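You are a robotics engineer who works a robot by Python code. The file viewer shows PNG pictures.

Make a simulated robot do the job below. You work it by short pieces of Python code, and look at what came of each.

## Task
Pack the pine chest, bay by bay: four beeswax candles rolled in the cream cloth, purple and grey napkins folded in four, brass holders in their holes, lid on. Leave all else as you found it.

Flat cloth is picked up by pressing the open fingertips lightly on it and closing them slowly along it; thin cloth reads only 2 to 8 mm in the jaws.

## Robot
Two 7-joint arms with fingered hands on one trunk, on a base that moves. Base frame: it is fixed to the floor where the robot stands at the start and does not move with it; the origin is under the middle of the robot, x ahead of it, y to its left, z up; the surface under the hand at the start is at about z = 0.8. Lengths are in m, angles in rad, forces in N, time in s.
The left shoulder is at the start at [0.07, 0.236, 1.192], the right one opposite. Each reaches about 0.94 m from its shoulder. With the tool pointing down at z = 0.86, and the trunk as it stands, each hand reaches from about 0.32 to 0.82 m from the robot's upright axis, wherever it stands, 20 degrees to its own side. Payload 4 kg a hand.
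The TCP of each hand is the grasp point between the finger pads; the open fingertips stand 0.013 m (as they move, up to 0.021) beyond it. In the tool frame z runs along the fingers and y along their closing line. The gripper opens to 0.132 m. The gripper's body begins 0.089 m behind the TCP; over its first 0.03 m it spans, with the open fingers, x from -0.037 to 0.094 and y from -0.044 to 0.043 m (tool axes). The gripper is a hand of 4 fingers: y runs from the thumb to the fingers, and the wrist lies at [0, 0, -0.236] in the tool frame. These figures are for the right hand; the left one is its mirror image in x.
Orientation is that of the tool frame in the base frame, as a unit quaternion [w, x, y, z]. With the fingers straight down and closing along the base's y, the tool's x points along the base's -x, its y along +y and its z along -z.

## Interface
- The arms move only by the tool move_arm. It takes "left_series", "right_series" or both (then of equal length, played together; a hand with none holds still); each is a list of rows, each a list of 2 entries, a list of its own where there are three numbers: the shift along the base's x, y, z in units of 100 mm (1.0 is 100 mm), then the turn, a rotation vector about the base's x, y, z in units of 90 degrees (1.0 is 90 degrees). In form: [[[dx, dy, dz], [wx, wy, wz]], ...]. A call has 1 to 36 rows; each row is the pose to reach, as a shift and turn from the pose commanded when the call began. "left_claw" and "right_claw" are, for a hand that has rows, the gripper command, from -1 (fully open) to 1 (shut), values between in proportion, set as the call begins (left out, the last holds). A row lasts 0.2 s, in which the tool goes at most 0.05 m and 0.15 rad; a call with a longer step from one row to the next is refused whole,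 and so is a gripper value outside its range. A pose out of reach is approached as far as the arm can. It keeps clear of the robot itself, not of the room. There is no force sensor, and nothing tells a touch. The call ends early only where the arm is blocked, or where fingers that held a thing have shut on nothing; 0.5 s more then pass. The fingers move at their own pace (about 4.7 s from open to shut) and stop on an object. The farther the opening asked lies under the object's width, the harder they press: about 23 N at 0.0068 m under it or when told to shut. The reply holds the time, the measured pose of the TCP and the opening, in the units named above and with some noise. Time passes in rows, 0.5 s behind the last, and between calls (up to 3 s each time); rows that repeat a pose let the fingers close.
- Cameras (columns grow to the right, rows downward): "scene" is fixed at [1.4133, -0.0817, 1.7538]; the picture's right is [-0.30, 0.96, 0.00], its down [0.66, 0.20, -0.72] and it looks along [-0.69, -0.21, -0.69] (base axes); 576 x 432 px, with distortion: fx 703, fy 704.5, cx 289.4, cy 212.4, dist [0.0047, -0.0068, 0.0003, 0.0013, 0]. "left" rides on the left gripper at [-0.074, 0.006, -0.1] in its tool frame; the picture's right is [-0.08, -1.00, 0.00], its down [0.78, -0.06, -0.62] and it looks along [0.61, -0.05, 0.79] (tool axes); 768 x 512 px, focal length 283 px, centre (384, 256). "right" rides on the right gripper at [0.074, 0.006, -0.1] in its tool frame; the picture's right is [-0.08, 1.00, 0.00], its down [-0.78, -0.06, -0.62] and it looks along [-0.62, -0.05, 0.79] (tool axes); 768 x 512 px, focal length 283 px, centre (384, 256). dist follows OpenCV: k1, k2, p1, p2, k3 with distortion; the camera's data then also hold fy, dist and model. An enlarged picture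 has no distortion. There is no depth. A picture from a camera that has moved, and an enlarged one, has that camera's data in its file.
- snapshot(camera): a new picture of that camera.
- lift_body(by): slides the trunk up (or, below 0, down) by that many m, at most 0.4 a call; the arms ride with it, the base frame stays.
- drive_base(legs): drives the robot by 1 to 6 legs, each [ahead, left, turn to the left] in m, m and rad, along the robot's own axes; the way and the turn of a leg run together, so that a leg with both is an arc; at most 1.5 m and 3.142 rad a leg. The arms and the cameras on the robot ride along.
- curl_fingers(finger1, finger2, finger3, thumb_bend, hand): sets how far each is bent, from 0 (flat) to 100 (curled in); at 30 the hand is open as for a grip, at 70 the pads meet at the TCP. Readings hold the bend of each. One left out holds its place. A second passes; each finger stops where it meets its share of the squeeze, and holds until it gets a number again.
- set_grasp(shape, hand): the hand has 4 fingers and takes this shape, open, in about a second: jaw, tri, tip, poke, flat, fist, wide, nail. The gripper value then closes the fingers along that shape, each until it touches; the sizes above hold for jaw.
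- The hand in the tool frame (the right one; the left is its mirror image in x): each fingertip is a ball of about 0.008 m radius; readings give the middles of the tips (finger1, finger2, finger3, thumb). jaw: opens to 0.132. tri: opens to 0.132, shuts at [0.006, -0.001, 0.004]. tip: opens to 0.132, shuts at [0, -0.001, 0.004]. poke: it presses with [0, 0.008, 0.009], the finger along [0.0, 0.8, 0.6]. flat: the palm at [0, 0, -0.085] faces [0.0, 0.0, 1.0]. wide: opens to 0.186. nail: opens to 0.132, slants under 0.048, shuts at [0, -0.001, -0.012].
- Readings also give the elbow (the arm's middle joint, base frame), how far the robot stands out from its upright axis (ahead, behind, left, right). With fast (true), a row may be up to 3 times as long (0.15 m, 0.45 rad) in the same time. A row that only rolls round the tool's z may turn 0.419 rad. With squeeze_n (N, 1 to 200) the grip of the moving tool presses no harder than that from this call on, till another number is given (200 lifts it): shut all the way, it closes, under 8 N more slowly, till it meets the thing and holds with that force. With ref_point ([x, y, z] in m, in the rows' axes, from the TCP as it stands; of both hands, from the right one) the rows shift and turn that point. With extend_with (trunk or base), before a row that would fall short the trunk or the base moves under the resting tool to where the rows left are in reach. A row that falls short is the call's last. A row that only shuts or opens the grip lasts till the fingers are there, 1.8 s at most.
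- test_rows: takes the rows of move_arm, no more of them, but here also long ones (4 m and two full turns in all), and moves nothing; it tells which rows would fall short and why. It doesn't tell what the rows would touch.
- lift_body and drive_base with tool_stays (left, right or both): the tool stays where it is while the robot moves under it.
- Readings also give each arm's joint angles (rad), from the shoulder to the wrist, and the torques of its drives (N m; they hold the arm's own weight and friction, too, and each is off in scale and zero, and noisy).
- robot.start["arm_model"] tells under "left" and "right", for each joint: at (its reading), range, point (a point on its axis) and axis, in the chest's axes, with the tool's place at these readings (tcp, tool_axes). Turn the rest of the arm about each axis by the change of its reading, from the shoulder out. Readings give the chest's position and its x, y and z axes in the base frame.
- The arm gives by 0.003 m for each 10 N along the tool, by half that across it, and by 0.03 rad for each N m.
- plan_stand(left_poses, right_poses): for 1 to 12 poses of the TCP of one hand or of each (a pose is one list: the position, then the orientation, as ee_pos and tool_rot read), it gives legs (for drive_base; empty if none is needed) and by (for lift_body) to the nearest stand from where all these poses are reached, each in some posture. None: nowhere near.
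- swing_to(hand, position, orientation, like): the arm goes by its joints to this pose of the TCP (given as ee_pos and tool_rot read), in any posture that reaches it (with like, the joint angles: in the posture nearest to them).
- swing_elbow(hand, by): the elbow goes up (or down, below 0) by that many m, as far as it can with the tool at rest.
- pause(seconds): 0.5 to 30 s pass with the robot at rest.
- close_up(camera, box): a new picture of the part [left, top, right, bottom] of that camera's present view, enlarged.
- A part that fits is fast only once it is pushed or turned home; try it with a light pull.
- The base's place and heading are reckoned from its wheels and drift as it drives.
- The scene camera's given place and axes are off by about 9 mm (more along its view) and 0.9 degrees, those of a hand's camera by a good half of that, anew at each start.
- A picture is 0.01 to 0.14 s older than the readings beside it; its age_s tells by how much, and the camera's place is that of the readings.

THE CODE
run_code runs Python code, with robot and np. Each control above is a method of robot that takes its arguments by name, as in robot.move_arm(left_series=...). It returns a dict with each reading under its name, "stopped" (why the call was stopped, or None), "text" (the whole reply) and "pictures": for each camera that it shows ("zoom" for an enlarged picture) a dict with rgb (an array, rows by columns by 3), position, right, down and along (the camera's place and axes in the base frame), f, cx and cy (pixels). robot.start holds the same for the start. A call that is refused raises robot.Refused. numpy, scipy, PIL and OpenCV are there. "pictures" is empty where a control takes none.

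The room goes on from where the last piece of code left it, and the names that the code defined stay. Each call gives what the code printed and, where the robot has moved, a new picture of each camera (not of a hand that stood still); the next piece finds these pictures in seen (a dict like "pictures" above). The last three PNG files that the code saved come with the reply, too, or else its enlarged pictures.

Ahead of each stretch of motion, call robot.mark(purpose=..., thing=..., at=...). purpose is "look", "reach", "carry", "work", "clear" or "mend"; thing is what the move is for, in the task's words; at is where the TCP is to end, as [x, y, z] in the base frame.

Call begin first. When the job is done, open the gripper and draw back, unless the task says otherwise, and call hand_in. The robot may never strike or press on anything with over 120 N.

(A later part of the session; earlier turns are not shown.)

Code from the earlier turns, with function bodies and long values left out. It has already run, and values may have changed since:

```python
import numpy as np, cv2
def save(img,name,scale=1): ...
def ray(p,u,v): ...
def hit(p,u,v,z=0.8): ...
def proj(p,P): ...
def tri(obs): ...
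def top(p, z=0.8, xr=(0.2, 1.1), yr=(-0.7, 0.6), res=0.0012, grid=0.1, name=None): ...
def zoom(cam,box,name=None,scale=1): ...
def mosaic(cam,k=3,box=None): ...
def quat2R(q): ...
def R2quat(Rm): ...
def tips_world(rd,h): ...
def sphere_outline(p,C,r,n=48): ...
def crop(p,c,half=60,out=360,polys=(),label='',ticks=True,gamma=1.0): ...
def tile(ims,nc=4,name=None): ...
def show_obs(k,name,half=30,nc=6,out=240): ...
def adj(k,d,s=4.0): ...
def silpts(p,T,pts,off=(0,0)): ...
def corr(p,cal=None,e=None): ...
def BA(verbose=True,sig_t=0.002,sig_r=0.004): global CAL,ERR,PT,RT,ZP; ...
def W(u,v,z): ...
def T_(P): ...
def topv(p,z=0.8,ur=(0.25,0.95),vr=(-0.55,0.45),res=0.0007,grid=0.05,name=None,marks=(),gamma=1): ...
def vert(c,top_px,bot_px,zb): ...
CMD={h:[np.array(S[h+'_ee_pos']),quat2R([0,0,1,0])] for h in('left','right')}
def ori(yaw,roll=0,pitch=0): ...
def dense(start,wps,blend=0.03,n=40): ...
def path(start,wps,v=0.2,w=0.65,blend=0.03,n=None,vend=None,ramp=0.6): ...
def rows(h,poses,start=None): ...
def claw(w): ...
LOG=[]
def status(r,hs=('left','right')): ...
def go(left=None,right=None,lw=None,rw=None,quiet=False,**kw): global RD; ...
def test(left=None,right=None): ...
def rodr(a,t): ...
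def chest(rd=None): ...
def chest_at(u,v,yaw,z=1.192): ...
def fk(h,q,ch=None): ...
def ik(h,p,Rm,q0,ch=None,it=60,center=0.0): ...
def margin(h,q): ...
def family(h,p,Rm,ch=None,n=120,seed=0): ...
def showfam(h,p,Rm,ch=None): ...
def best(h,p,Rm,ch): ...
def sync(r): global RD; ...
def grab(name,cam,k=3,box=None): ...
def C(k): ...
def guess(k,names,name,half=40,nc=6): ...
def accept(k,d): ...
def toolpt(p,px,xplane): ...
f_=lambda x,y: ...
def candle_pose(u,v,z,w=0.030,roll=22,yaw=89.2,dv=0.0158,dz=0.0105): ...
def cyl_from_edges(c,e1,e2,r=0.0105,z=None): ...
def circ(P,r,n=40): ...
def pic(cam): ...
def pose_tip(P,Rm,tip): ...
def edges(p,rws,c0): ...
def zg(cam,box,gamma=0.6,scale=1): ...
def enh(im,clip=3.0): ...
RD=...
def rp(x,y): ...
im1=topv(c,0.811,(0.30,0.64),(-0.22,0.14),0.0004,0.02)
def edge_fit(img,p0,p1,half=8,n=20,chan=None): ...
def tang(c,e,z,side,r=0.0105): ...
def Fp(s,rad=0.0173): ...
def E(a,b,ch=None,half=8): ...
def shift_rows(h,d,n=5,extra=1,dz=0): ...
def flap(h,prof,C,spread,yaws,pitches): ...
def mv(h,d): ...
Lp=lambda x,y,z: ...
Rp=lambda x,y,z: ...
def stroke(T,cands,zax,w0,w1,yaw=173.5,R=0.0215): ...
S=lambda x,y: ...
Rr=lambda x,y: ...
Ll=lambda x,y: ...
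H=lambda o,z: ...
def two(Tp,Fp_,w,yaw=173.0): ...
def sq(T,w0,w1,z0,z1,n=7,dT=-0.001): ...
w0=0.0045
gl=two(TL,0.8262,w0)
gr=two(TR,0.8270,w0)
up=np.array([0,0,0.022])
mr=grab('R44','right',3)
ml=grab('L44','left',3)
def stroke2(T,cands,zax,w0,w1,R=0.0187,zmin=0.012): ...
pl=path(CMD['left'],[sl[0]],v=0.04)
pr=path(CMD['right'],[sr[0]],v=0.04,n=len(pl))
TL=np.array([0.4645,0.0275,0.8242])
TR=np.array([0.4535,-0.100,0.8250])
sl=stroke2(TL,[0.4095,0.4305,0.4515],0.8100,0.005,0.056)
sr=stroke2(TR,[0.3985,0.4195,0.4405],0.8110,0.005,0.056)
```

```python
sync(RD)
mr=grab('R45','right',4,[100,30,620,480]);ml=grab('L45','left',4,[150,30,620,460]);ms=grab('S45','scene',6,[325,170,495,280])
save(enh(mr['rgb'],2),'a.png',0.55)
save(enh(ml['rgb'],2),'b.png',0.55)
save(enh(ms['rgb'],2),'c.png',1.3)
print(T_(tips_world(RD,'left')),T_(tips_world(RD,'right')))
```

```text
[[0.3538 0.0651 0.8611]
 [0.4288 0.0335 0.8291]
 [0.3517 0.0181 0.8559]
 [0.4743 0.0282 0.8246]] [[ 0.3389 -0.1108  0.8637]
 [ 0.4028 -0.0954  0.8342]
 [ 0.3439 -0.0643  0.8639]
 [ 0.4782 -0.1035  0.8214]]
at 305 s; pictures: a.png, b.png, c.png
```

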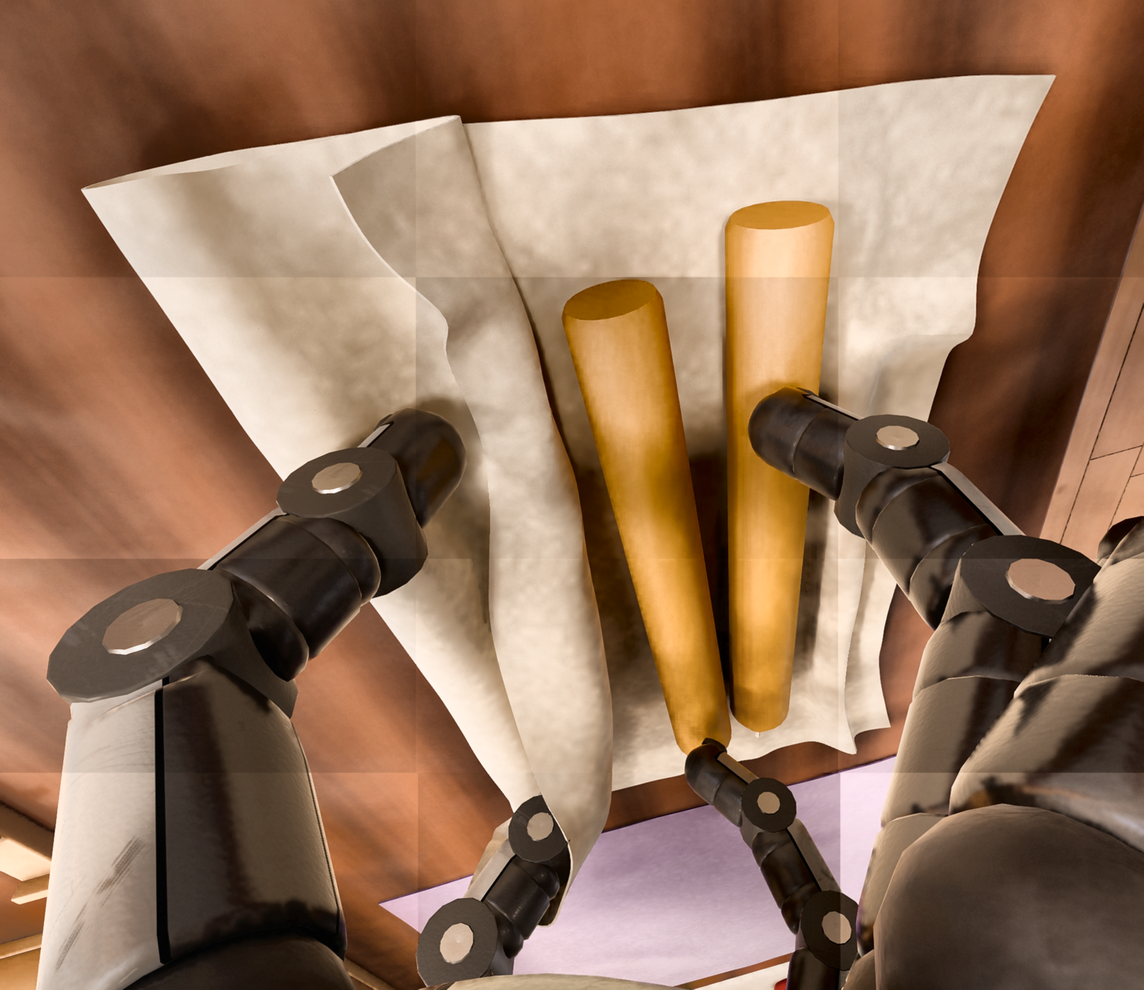

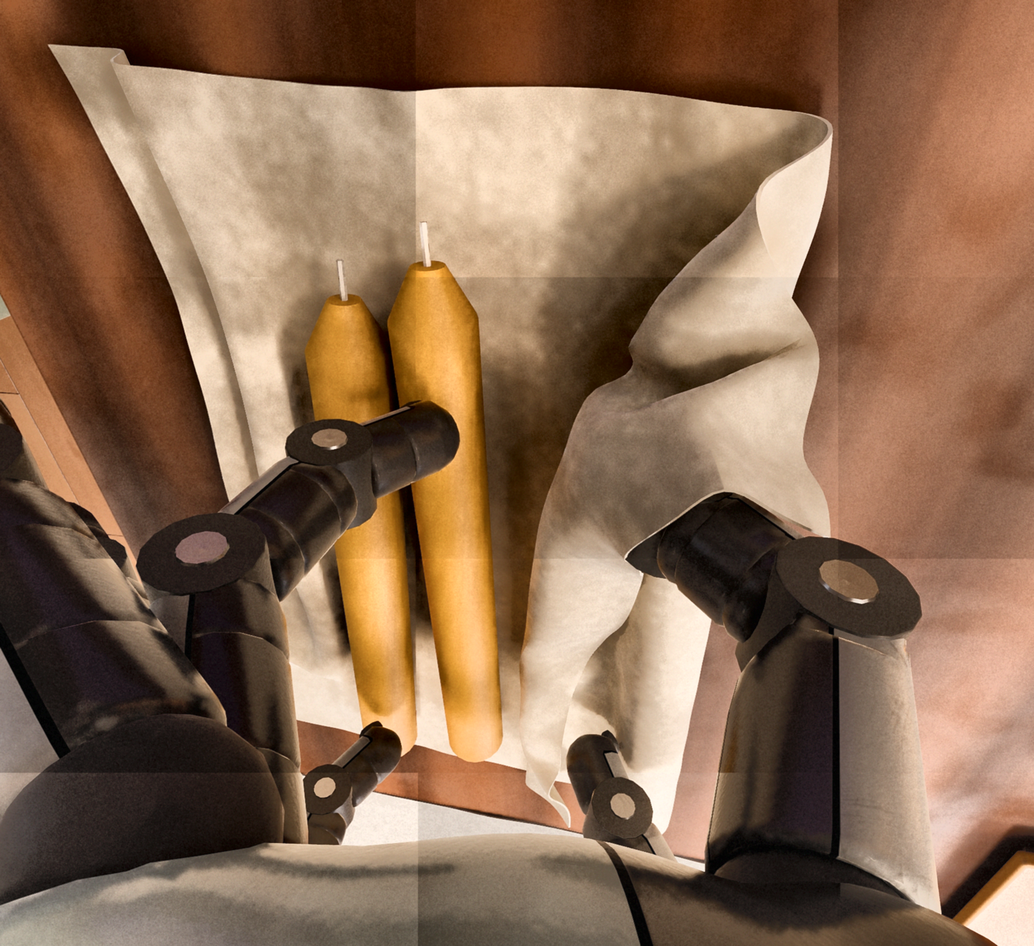

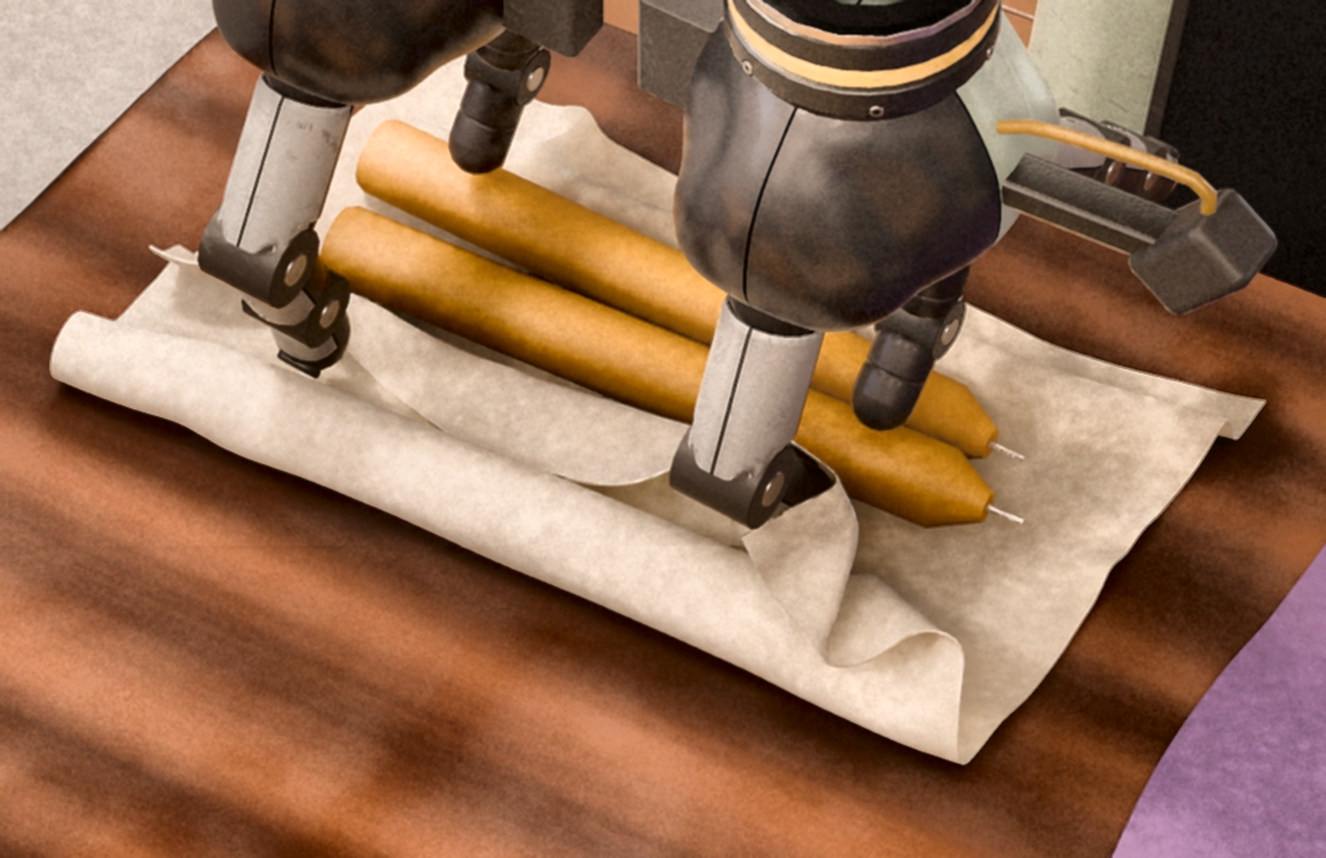

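```python
cs=corr(ms);cr=corr(mr);cl=corr(ml)
S=lambda x,y:(cs,x/1.3,y/1.3)
Rr=lambda x,y:(cr,x/0.55,y/0.55)
Ll=lambda x,y:(cl,x/0.55,y/0.55)
for nm,ob in {'tentL':[S(832,475),Ll(722,493)],'cornerL':[S(742,533),Ll(826,540)],'cornerR':[S(150,246),Rr(332,178)],'tentR':[Rr(447,325),Ll(570,827)],'NL':[S(1265,400),Ll(48,44)],'w1':[S(1023,456),Ll(339,260)],'w2':[S(1022,521),Ll(424,222)],'foldL':[S(965,762),Ll(831,125)],'foldR':[S(52,372),Rr(82,189)]}.items():
    X,res=tri(ob);print(nm,T_(X),np.round(res,4))
print('butts',H(Rr(780,215),0.8115),H(Rr(613,299),0.8115),'NR',H(Rr(1055,75),0.80),'near edge',[H(Rr(*p),0.80) for p in((975,335),(930,420),(880,650))],[H(Ll(*p),0.80) for p in((130,215),(190,350),(220,480))])
print('fold R',[H(Rr(*p),0.811) for p in((180,340),(270,470),(400,635),(490,780))])
print('edge R',[H(Rr(*p),0.824) for p in((448,360),(478,440),(490,560),(500,700))],'nose',[H(Rr(*p),0.815) for p in((520,300),(552,420),(590,560),(610,720))])
print('nose L',[H(Ll(*p),0.815) for p in((632,360),(575,420),(540,520),(523,680))],'edge L',[H(Ll(*p),0.83) for p in((625,558),(622,625),(572,700))])
save(topv(cs,0.815,(0.30,0.54),(-0.20,0.12),0.0003,0.02),'c.png')
```

```text
tentL [0.4883 0.0439 0.8585] [0.0018 0.0018]
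cornerL [0.5092 0.0312 0.851 ] [0.0011 0.0011]
cornerR [ 0.4674 -0.1514  0.8213] [0.001 0.001]
tentR [ 0.4621 -0.1286  0.8283] [0.0035 0.0035]
NL [0.3554 0.1073 0.8108] [0.0006 0.0006]
w1 [0.4067 0.0655 0.8097] [0.0016 0.0016]
w2 [0.4276 0.074  0.8095] [0.0014 0.0014]
foldL [0.5048 0.0919 0.8053] [0.0001 0.0001]
foldR [ 0.5085 -0.1563  0.8077] [0.0016 0.0016]
butts [ 0.3931 -0.1263  0.8115] [ 0.4285 -0.1187  0.8115] NR [ 0.3299 -0.1355  0.8   ] near edge [array([ 0.3375, -0.0802,  0.8   ]), array([ 0.3469, -0.0568,  0.8   ]), array([0.3544, 0.0475, 0.8   ])] [array([0.3502, 0.074 , 0.8   ]), array([0.3537, 0.0395, 0.8   ]), array([ 0.3481, -0.0043,  0.8   ])]
fold R [array([ 0.5084, -0.1321,  0.811 ]), array([ 0.5086, -0.1015,  0.811 ]), array([ 0.5052, -0.0424,  0.811 ]), array([0.5077, 0.0409, 0.811 ])]
edge R [array([ 0.4615, -0.1206,  0.824 ]), array([ 0.4621, -0.1028,  0.824 ]), array([ 0.4702, -0.0713,  0.824 ]), array([ 0.4846, -0.0198,  0.824 ])] nose [array([ 0.4462, -0.1246,  0.815 ]), array([ 0.4473, -0.0975,  0.815 ]), array([ 0.4489, -0.0542,  0.815 ]), array([0.4591, 0.0191, 0.815 ])]
nose L [array([0.4731, 0.0491, 0.815 ]), array([0.4612, 0.0335, 0.815 ]), array([0.4528, 0.0028, 0.815 ]), array([ 0.447 , -0.0652,  0.815 ])] edge L [array([0.4754, 0.0054, 0.83  ]), array([ 0.4764, -0.0176,  0.83  ]), array([ 0.4643, -0.0518,  0.83  ])]
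at 305 s; pictures: c.png
```

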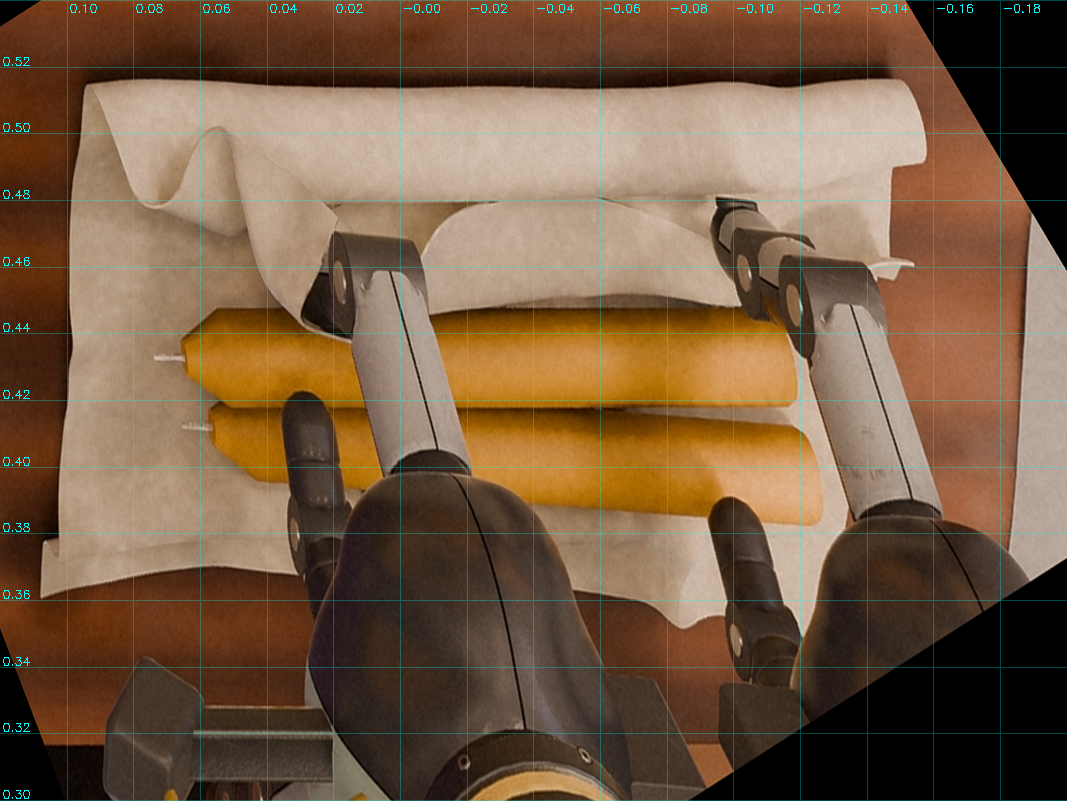

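```python
RLg=ori(175,5)
def thp(w): return np.array([0,-(w/2+0.0092),0.0032])
g0=pose_tip(W(0.474,0.035,0.838),RLg,thp(0.0304))
robot.mark(purpose='mend',thing='cream cloth',at=list(map(float,g0[0])))
go(left=path(CMD['left'],[g0],n=4),quiet=True)
rows_=[pose_tip(W(0.474,0.035,0.838),RLg,thp(max(0,0.0304-0.0056*i))) for i in range(1,8)]
go(left=rows_,lw=0,squeeze_n=8)
print(T_(tips_world(RD,'left'))[[1,3]])
tile([zg('left',[250,100,600,340],0.8),zg('right',[200,160,500,460],0.8)[:512,:768] if False else cv2.resize(zg('right',[220,250,520,450],0.8),(768,512))],2,'a.png') if False else None
save(zg('left',[250,100,610,340],0.8),'a.png');save(zg('right',[200,180,560,480],0.8),'b.png')
save(zg('scene',[325,170,495,280],0.9,1.4),'c.png')
```

```text
left uvz [0.4649 0.0397 0.8455] err mm [-0.3  3.9  3.5] deg [-0.2  0.6  0. ] w 0.0 bend [9.0, 71.0, 11.0, 70.0] q [ 1.85 -0.01 -2.21  1.25 -1.07  0.55 -0.43]
t 309.1 stopped None base [-0.1095, 0.0254, -0.226] chest z 1.1923
[[0.4585 0.0401 0.8411]
 [0.4725 0.0387 0.8409]]
at 309 s; pictures: scene, left, a.png, b.png, c.png
```

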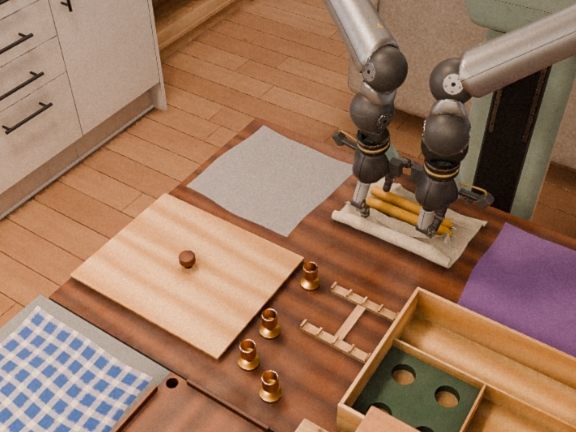

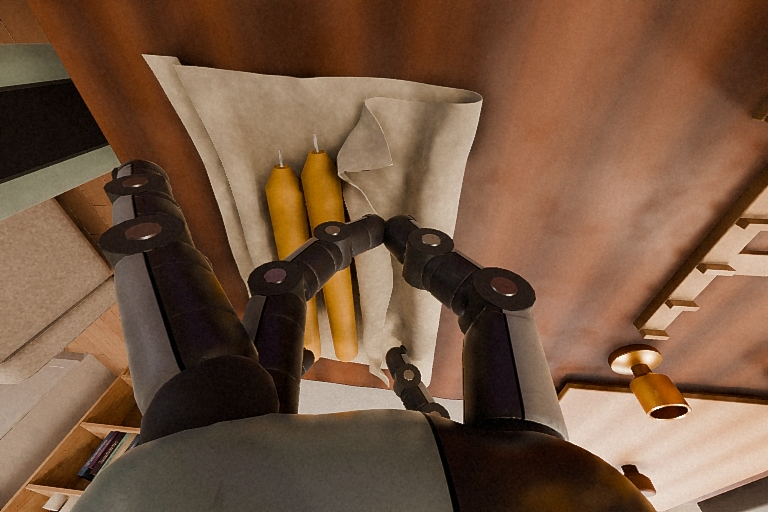

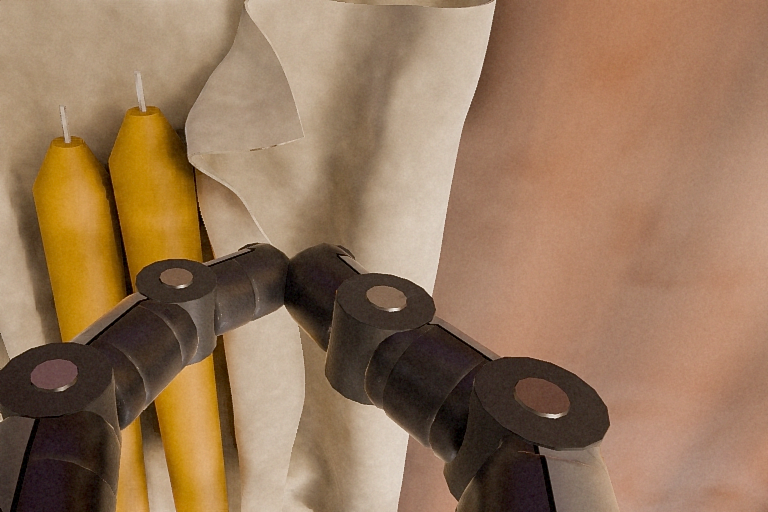

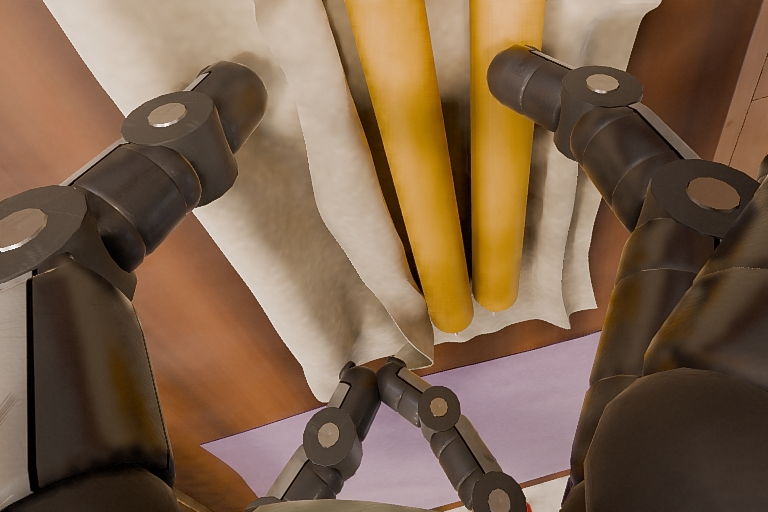

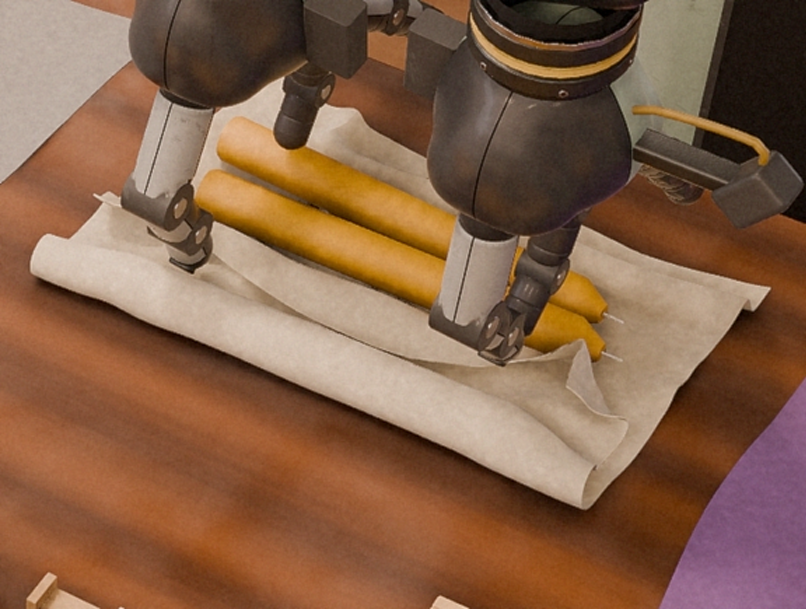

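```python
CMD['left']=[np.array(RD['left_ee_pos']),quat2R(RD['left_tool_rot'])]
mr=grab('R46','right',5,[120,50,480,300]);ml=grab('L46','left',5,[260,60,520,260]);ms=grab('S46','scene',6,[325,170,495,280])
save(enh(mr['rgb'],2),'a.png',0.6)
save(enh(ml['rgb'],2),'b.png',0.7)
save(enh(ms['rgb'],2),'c.png',1.3)
```

```text
at 309 s; pictures: a.png, b.png, c.png
```

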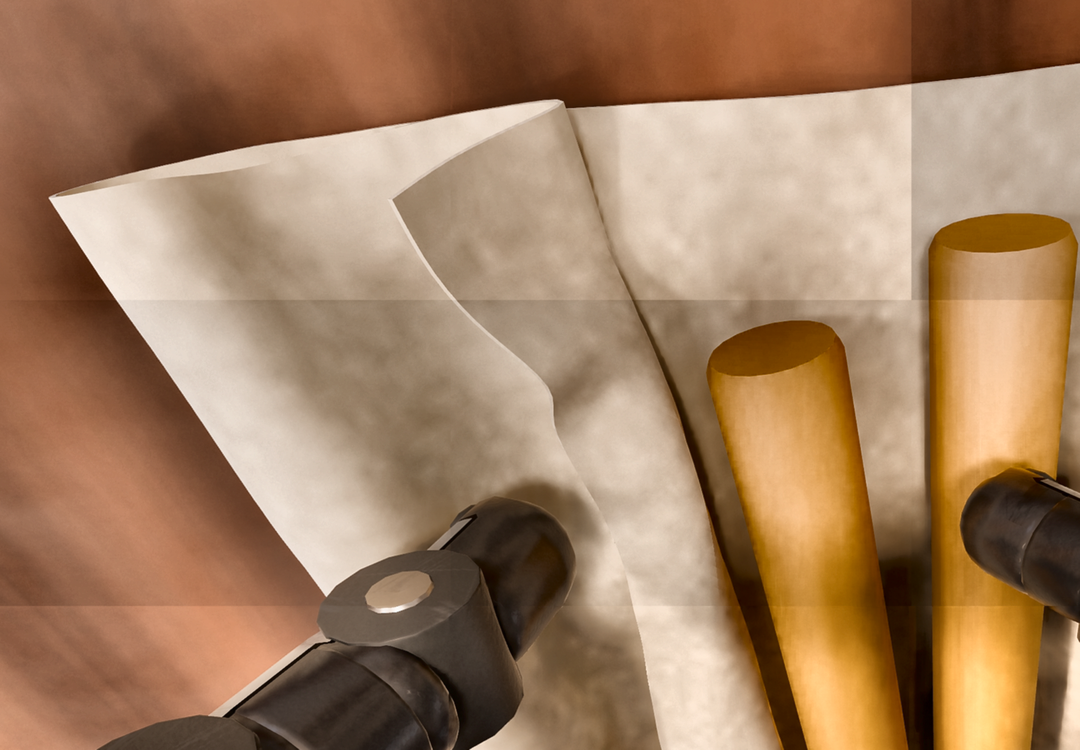

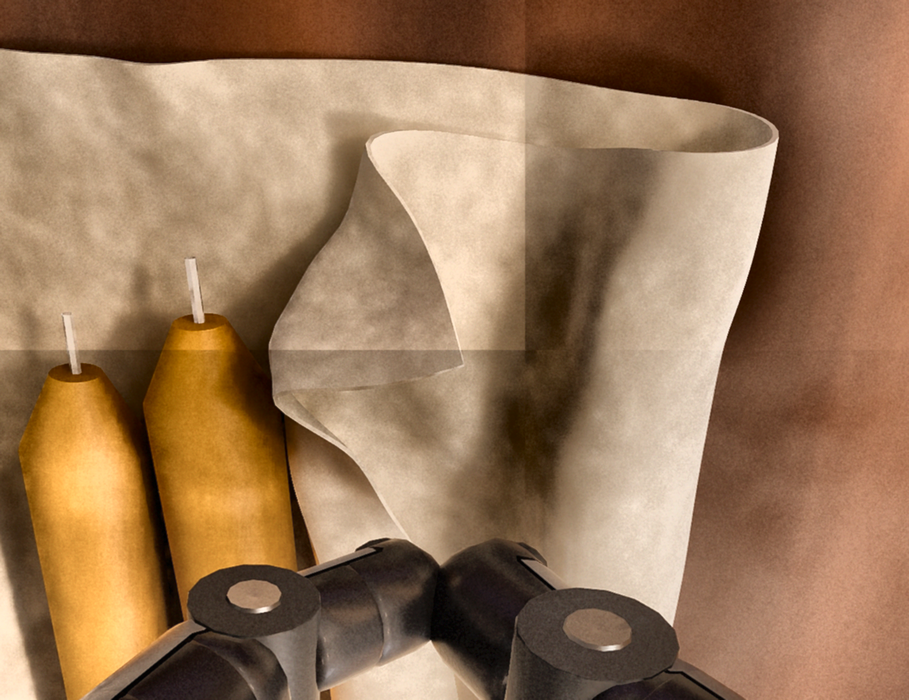

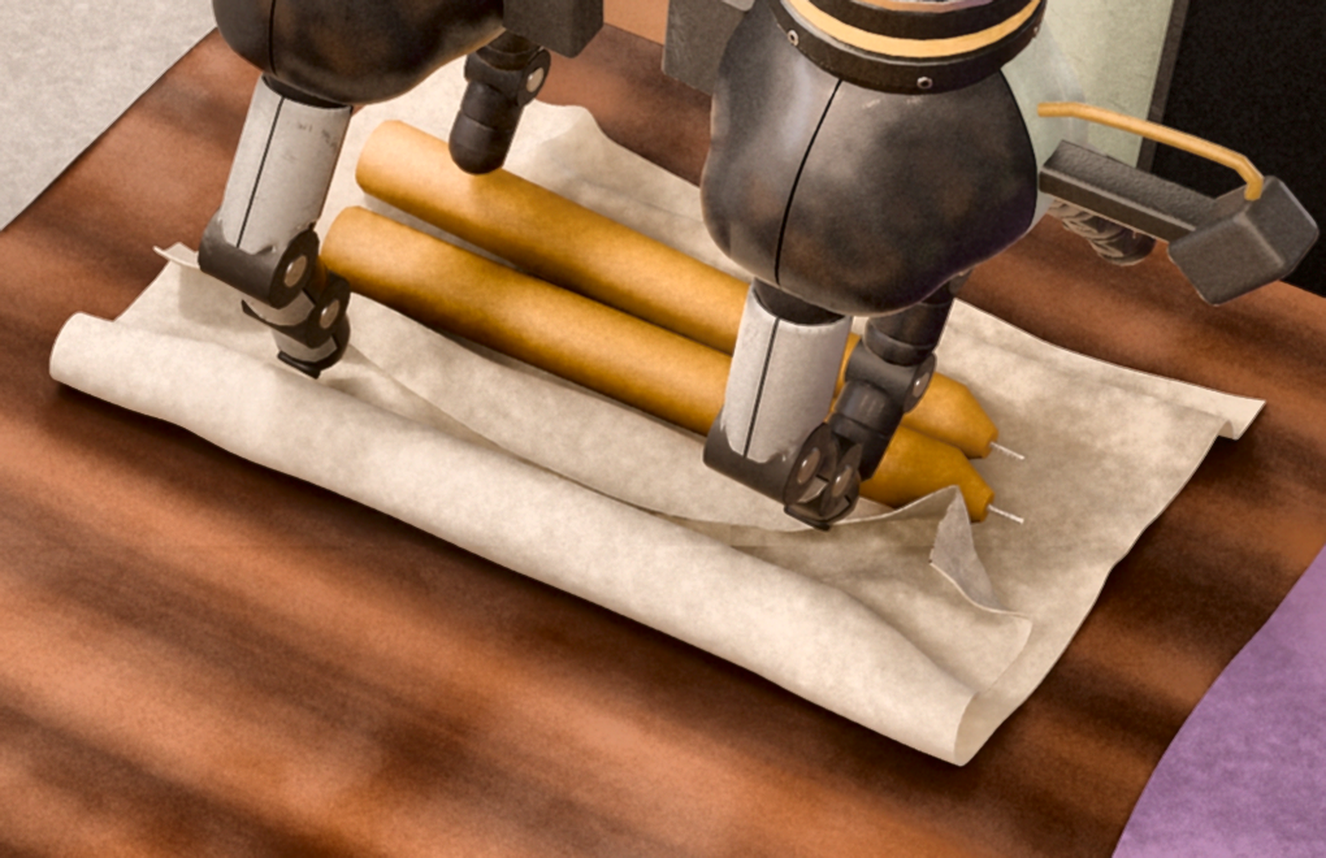

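```python
cs=corr(ms);cr=corr(mr);cl=corr(ml)
S=lambda x,y:(cs,x/1.3,y/1.3)
Rr=lambda x,y:(cr,x/0.6,y/0.6)
Ll=lambda x,y:(cl,x/0.7,y/0.7)
for nm,ob in {'tentL':[S(957,487),Ll(276,395)],'cornerL':[S(930,560),Ll(463,364)],'noseL':[S(1031,620),Ll(368,142)],'cornerR':[S(153,247),Rr(392,200)]}.items():
    X,res=tri(ob);print(nm,T_(X),np.round(res,4))
def curve_match(cA,ptsA,cB,ptsB):
    B=np.array(ptsB,float);t=np.linspace(0,len(B)-1,300);Bd=np.stack([np.interp(t,np.arange(len(B)),B[:,k]) for k in(0,1)],1);out=[]
    for a in ptsA:
        best_=min((tri([(cA,*a),(cB,*b)]) for b in Bd),key=lambda r:r[1][0]);out.append((T_(best_[0]).round(4),round(best_[1][0],4)))
    return out
sedge=[np.array(p)/1.3 for p in[(350,358),(400,390),(450,424),(520,460),(600,494),(680,516),(760,528),(850,522),(900,508),(957,487)]]
for o in curve_match(cl,[np.array(p)/0.7 for p in[(310,425),(350,455),(400,530)]],cs,sedge): print('Ledge',o)
for o in curve_match(cr,[np.array(p)/0.6 for p in[(600,515),(630,590),(655,740)]],cs,sedge): print('Redge',o)
print('R edge z=.825',[H(Rr(*p),0.825) for p in((450,295),(520,360),(552,400),(560,440))])
print('R nose z=.812',[H(Rr(*p),0.812) for p in((565,105),(600,215),(650,340),(700,480))])
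print('R nose z=.82',[H(Rr(*p),0.82) for p in((565,105),(600,215),(650,340),(700,480))])
print('L nose',[H(Ll(*p),0.818) for p in((290,440),(298,500),(315,560))],'c4 L ridge',[H(Ll(*p),0.823) for p in((600,300),(590,420))],'fold',[H(Ll(*p),0.811) for p in((727,335),(700,480))])
save(im1,'a.png',0.1)
```

```text
tentL [0.4413 0.0601 0.8248] [0.0013 0.0013]
cornerL [0.4671 0.0648 0.8244] [0.0015 0.0015]
noseL [0.453  0.088  0.8049] [0.0013 0.0013]
cornerR [ 0.4681 -0.15    0.8221] [0.0008 0.0008]
Ledge (array([0.4473, 0.0599, 0.8307]), 0.0)
Ledge (array([0.4519, 0.0544, 0.8277]), 0.0)
Ledge (array([0.4564, 0.0343, 0.8124]), 0.0001)
Redge (array([ 0.4621, -0.0954,  0.8058]), 0.0011)
Redge (array([ 0.4631, -0.079 ,  0.804 ]), 0.0)
Redge (array([ 0.4698, -0.0413,  0.8047]), 0.0)
R edge z=.825 [array([ 0.4662, -0.1403,  0.825 ]), array([ 0.4615, -0.1309,  0.825 ]), array([ 0.4596, -0.125 ,  0.825 ]), array([ 0.4606, -0.1194,  0.825 ])]
R nose z=.812 [array([ 0.4473, -0.1544,  0.812 ]), array([ 0.4473, -0.1418,  0.812 ]), array([ 0.4459, -0.1247,  0.812 ]), array([ 0.4448, -0.1012,  0.812 ])]
R nose z=.82 [array([ 0.4469, -0.1552,  0.82  ]), array([ 0.4468, -0.1435,  0.82  ]), array([ 0.4455, -0.1274,  0.82  ]), array([ 0.4445, -0.1055,  0.82  ])]
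L nose [array([0.4411, 0.0519, 0.818 ]), array([0.4414, 0.0421, 0.818 ]), array([0.4432, 0.0314, 0.818 ])] c4 L ridge [array([0.4847, 0.0745, 0.823 ]), array([0.4848, 0.0584, 0.823 ])] fold [array([0.5036, 0.0665, 0.811 ]), array([0.5032, 0.0443, 0.811 ])]
at 309 s; pictures: a.png
```

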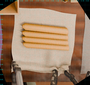

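```python
full=grab('S46f','scene',2)
save(full['rgb'],'a.png',1.2)
a=grab('R46f','right',2);b=grab('L46f','left',2)
save((255*(a['rgb']/255.)**0.8).astype(np.uint8),'b.png',0.9);save((255*(b['rgb']/255.)**0.7).astype(np.uint8),'c.png',0.9)
```

```text
at 309 s; pictures: a.png, b.png, c.png
```

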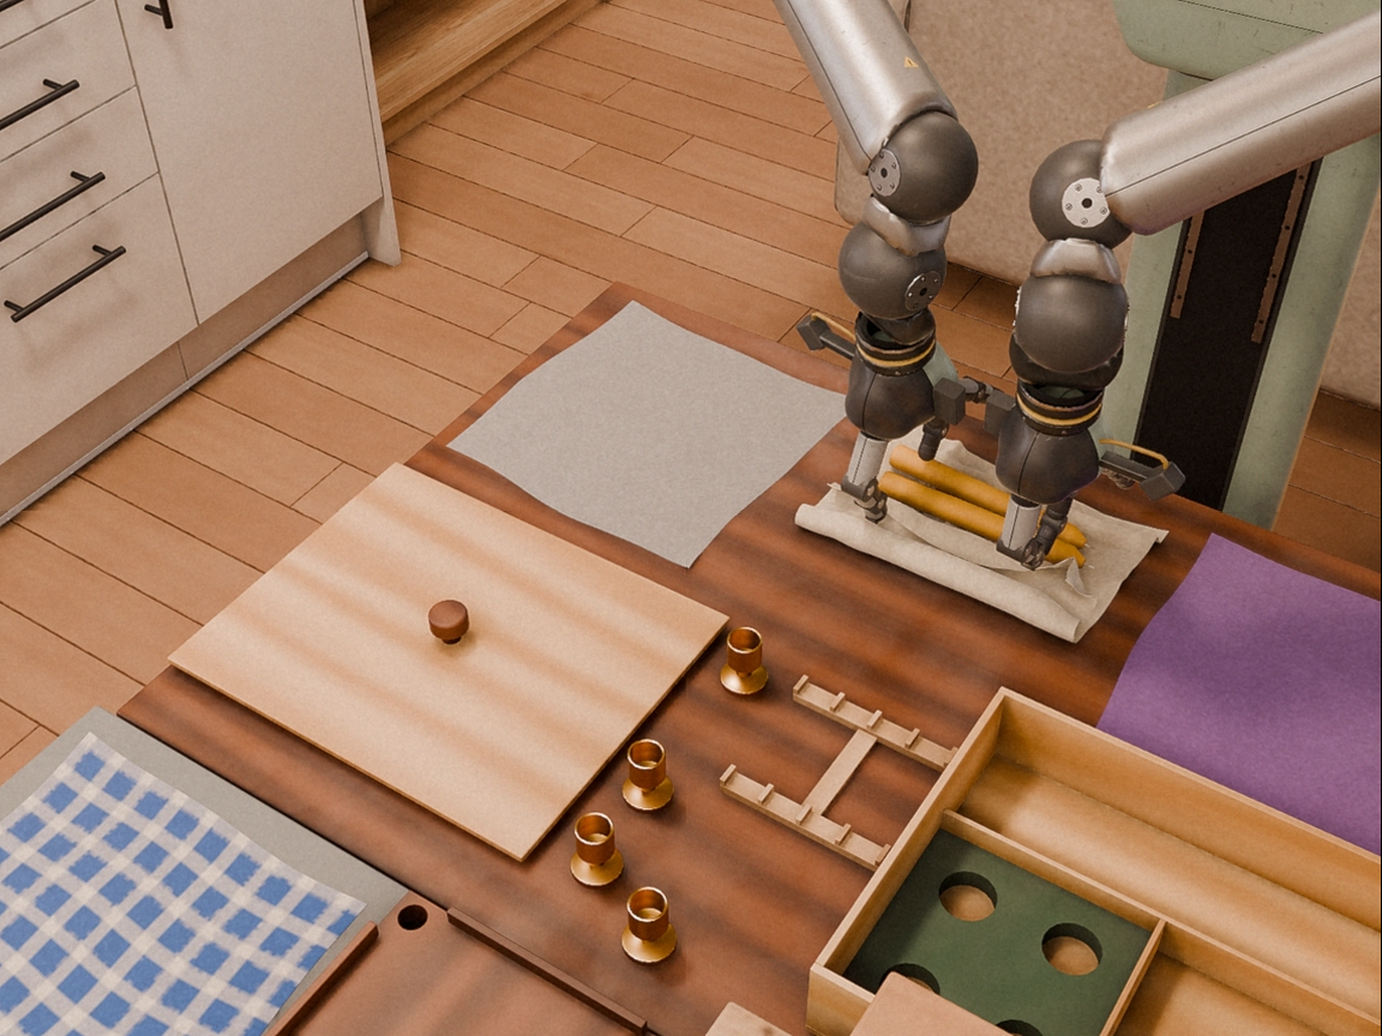

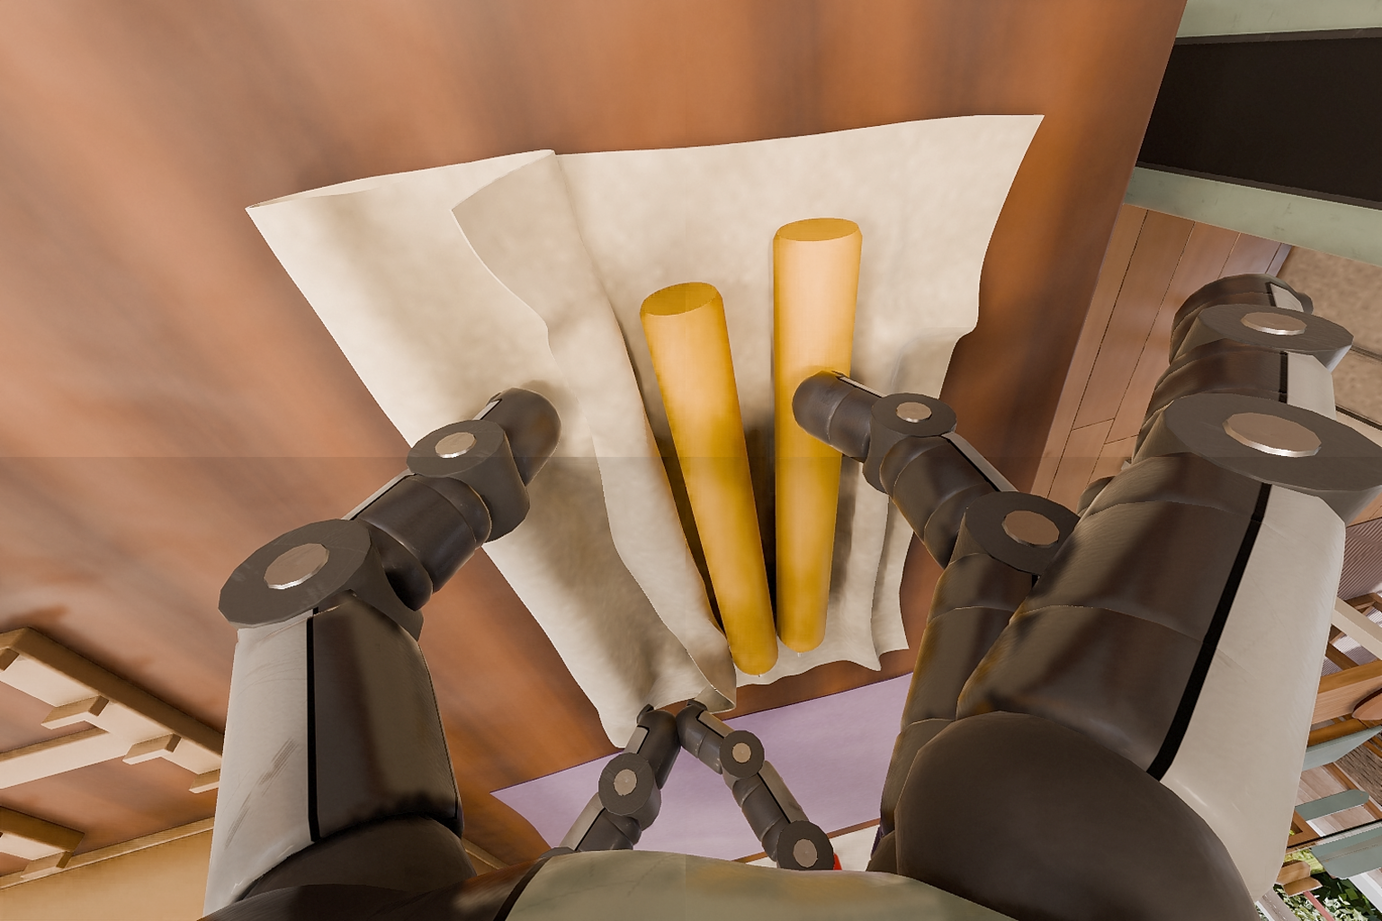

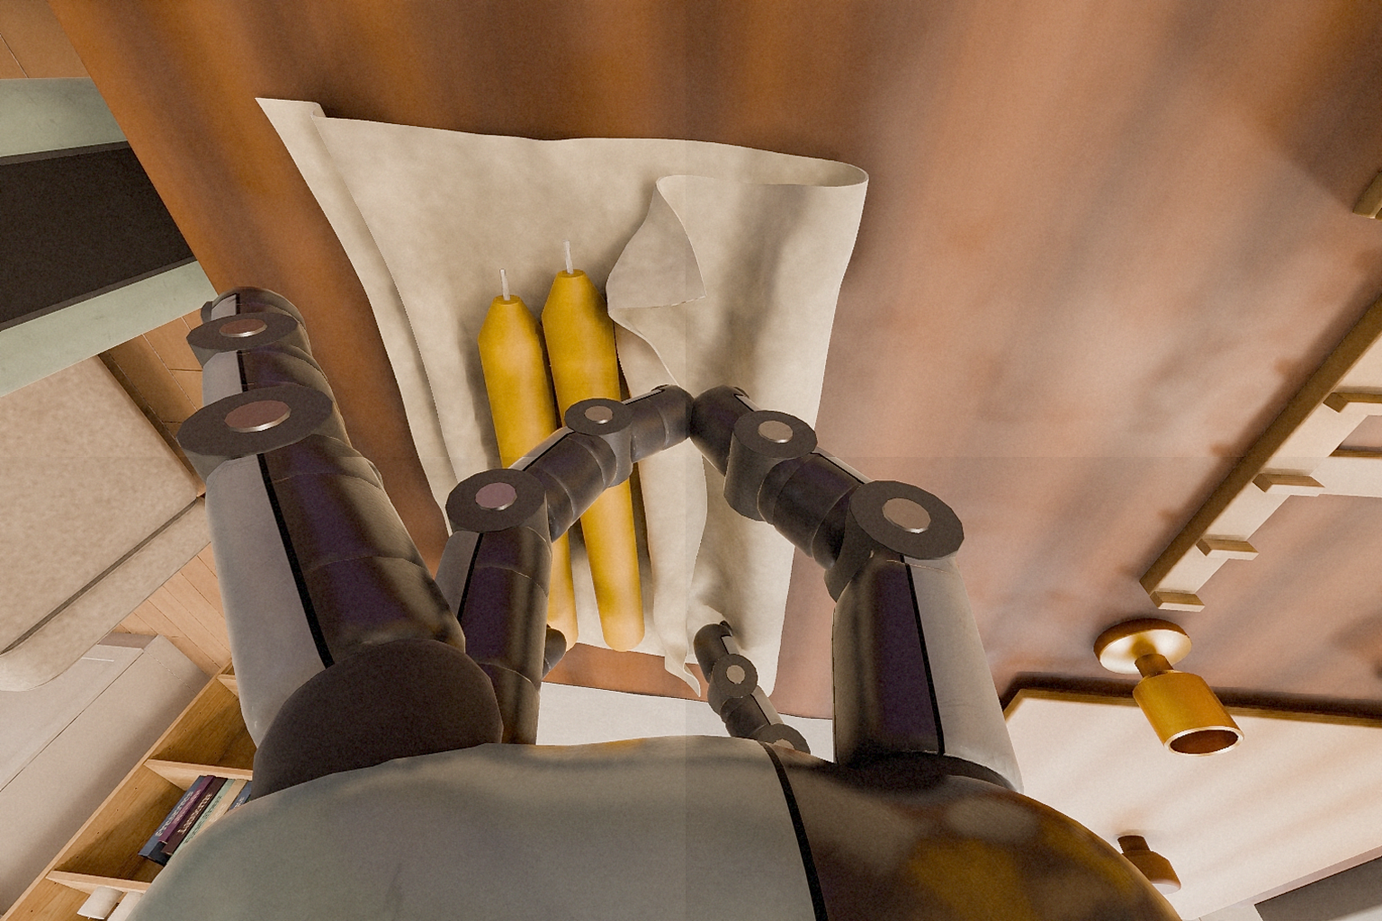

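```python
save(enh(zg('right',[540,0,768,300],0.6,1.2),2),'a.png');save(enh(zg('left',[0,0,260,512],0.6,1.4),2),'b.png')
print('wick seen',T_(hit(corr(dict(LOG[-3]['pictures']['left'],cam='left')),476.2,138,0.811)) if LOG[-3]['pictures'] else None)
save(enh(zg('scene',[360,200,440,260],0.9,2),3),'c.png')
```

```text
wick seen None
at 309 s; pictures: a.png, b.png, c.png
```

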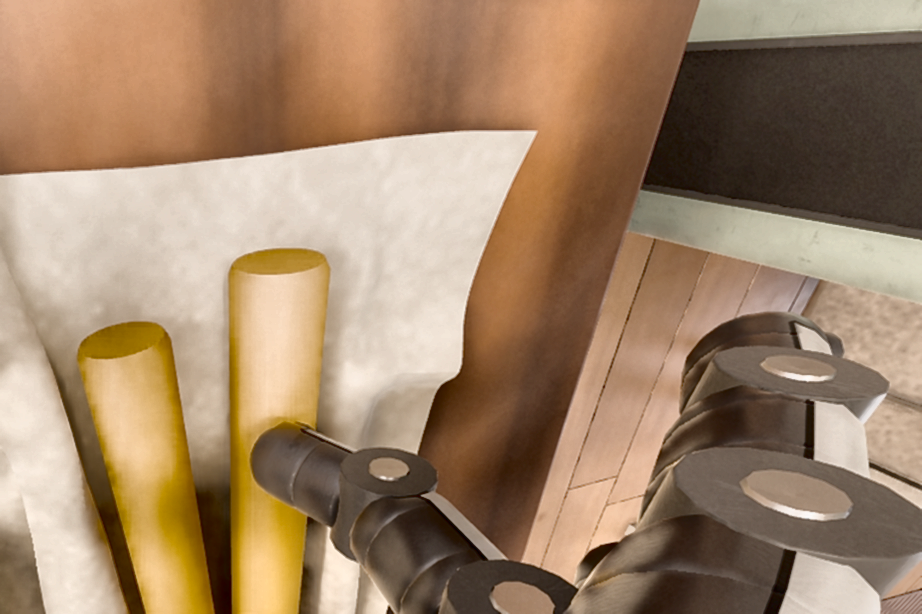

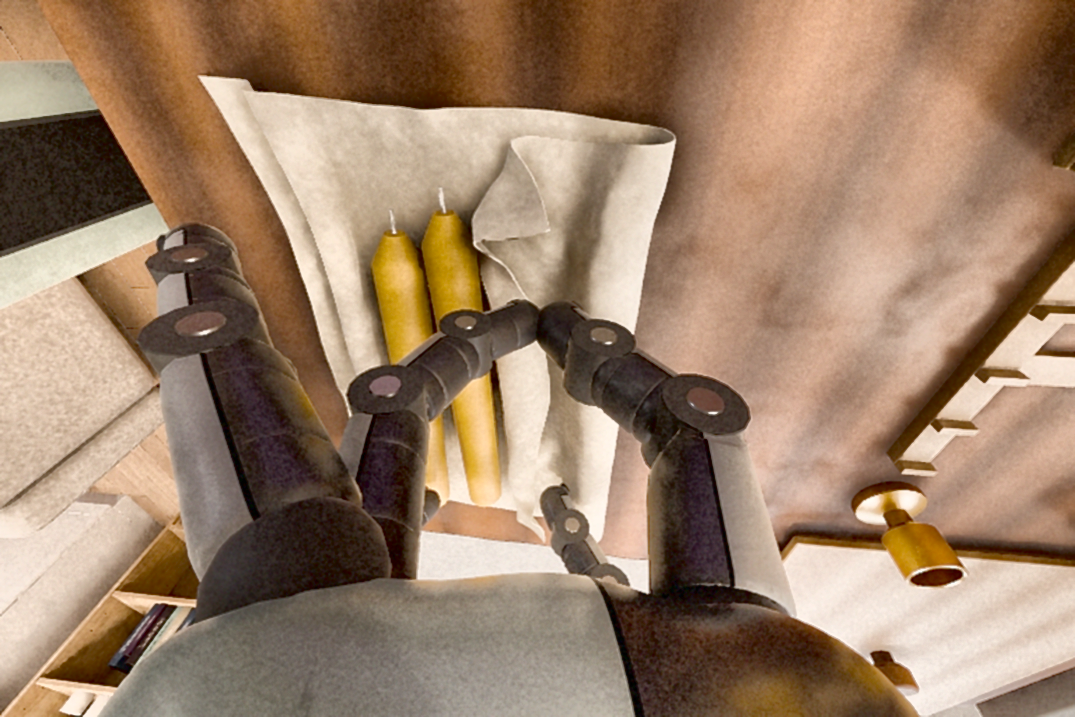

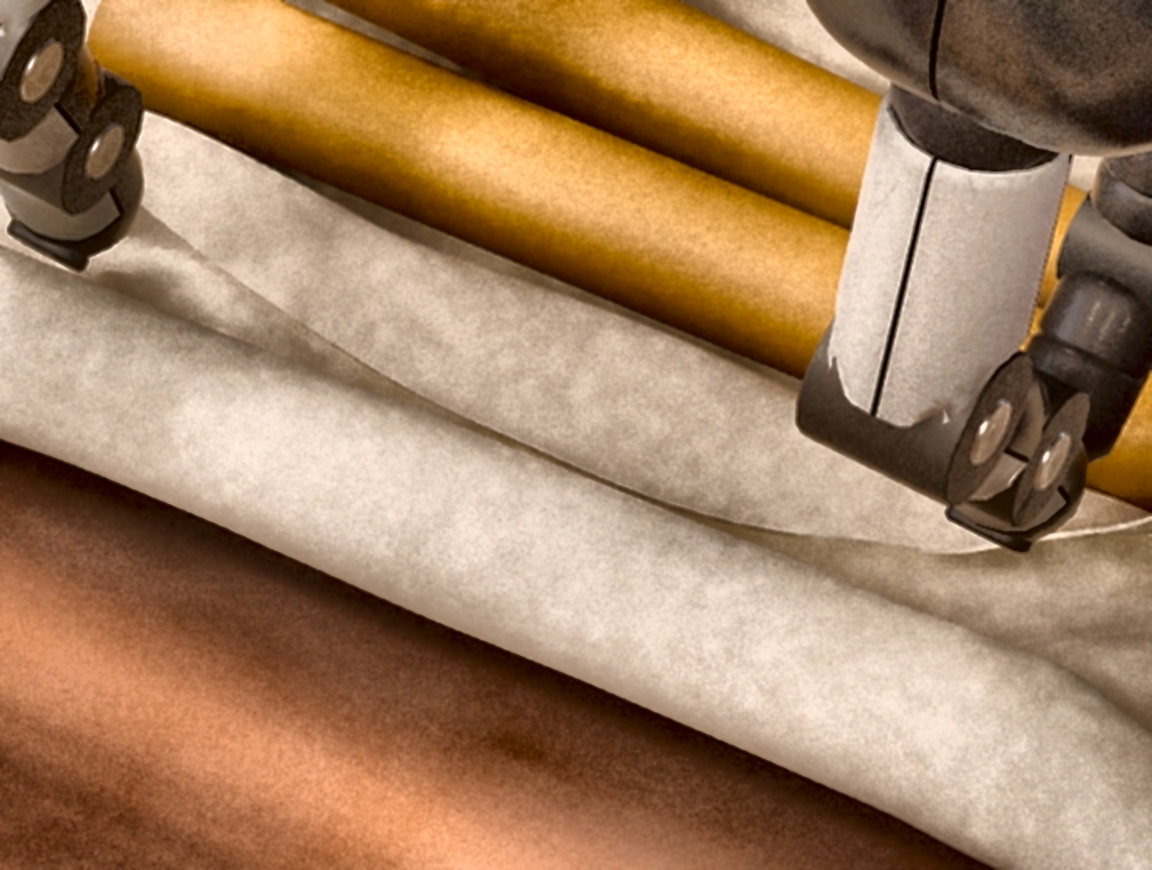

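```python
Rl=ori(180,0,20)
print(T_(Rl@np.array([-0.62,-0.05,0.79])))
if T_(Rl@np.array([-0.62,-0.05,0.79]))[2]>-0.85: Rl=ori(180,0,-20)
print(T_(Rl@np.array([-0.62,-0.05,0.79])))
pr=path(CMD['right'],[(CMD['right'][0]+[0,0,0.05],None,0.02),(W(0.27,-0.17,0.90),Rl)],v=0.16)
pl=path(CMD['left'],[(CMD['left'][0]+W(0,0.01,0.03),None,0.02),(W(0.44,0.10,0.90),ori(175))],v=0.1,n=len(pr))
r=test(left=pl,right=pr)
if 'every row' in r['text']:
    robot.mark(purpose='look',thing='beeswax candle',at=list(map(float,pr[-1][0])))
    go(left=pl,right=pr,lw=0.03)
    a=grab('R47','right',2);save((255*(a['rgb']/255.)**0.6).astype(np.uint8),'b.png',0.9)
```

```text
[ 0.05    0.3124 -0.9544]
[ 0.05    0.3124 -0.9544]
every row is in reach
left fingertips at the last pose, as now bent (base frame): [[0.371, 0.03, 0.905], [0.446, -0.023, 0.895], [0.356, -0.014, 0.904], [0.459, -0.028, 0.896]]
right fingertips at the last pose, as now bent (base frame): [[0.11, -0.224, 0.921], [0.178, -0.228, 0.898], [0.122, -0.183, 0.906], [0.249, -0.248, 0.899]]
left uvz [0.4403 0.1009 0.9   ] err mm [0.3 0.9 0. ] deg [ 0.1  0.3 -0. ] w 0.0316 bend [1.0, 61.0, 0.0, 60.0] q [ 2.    0.24 -2.15  1.61 -1.08  0.4  -0.37]
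right uvz [ 0.2694 -0.1683  0.9023] err mm [-0.6  1.7  2.3] deg [-0.3 -0.2 -0.6] w 0.0564 bend [1.0, 53.0, 2.0, 53.0] q [ 2.13  0.3  -2.15  2.29 -1.27  0.28  0.31]
t 311.8 stopped None base [-0.1095, 0.0254, -0.226] chest z 1.1916
at 312 s; pictures: scene, right, left, b.png
```

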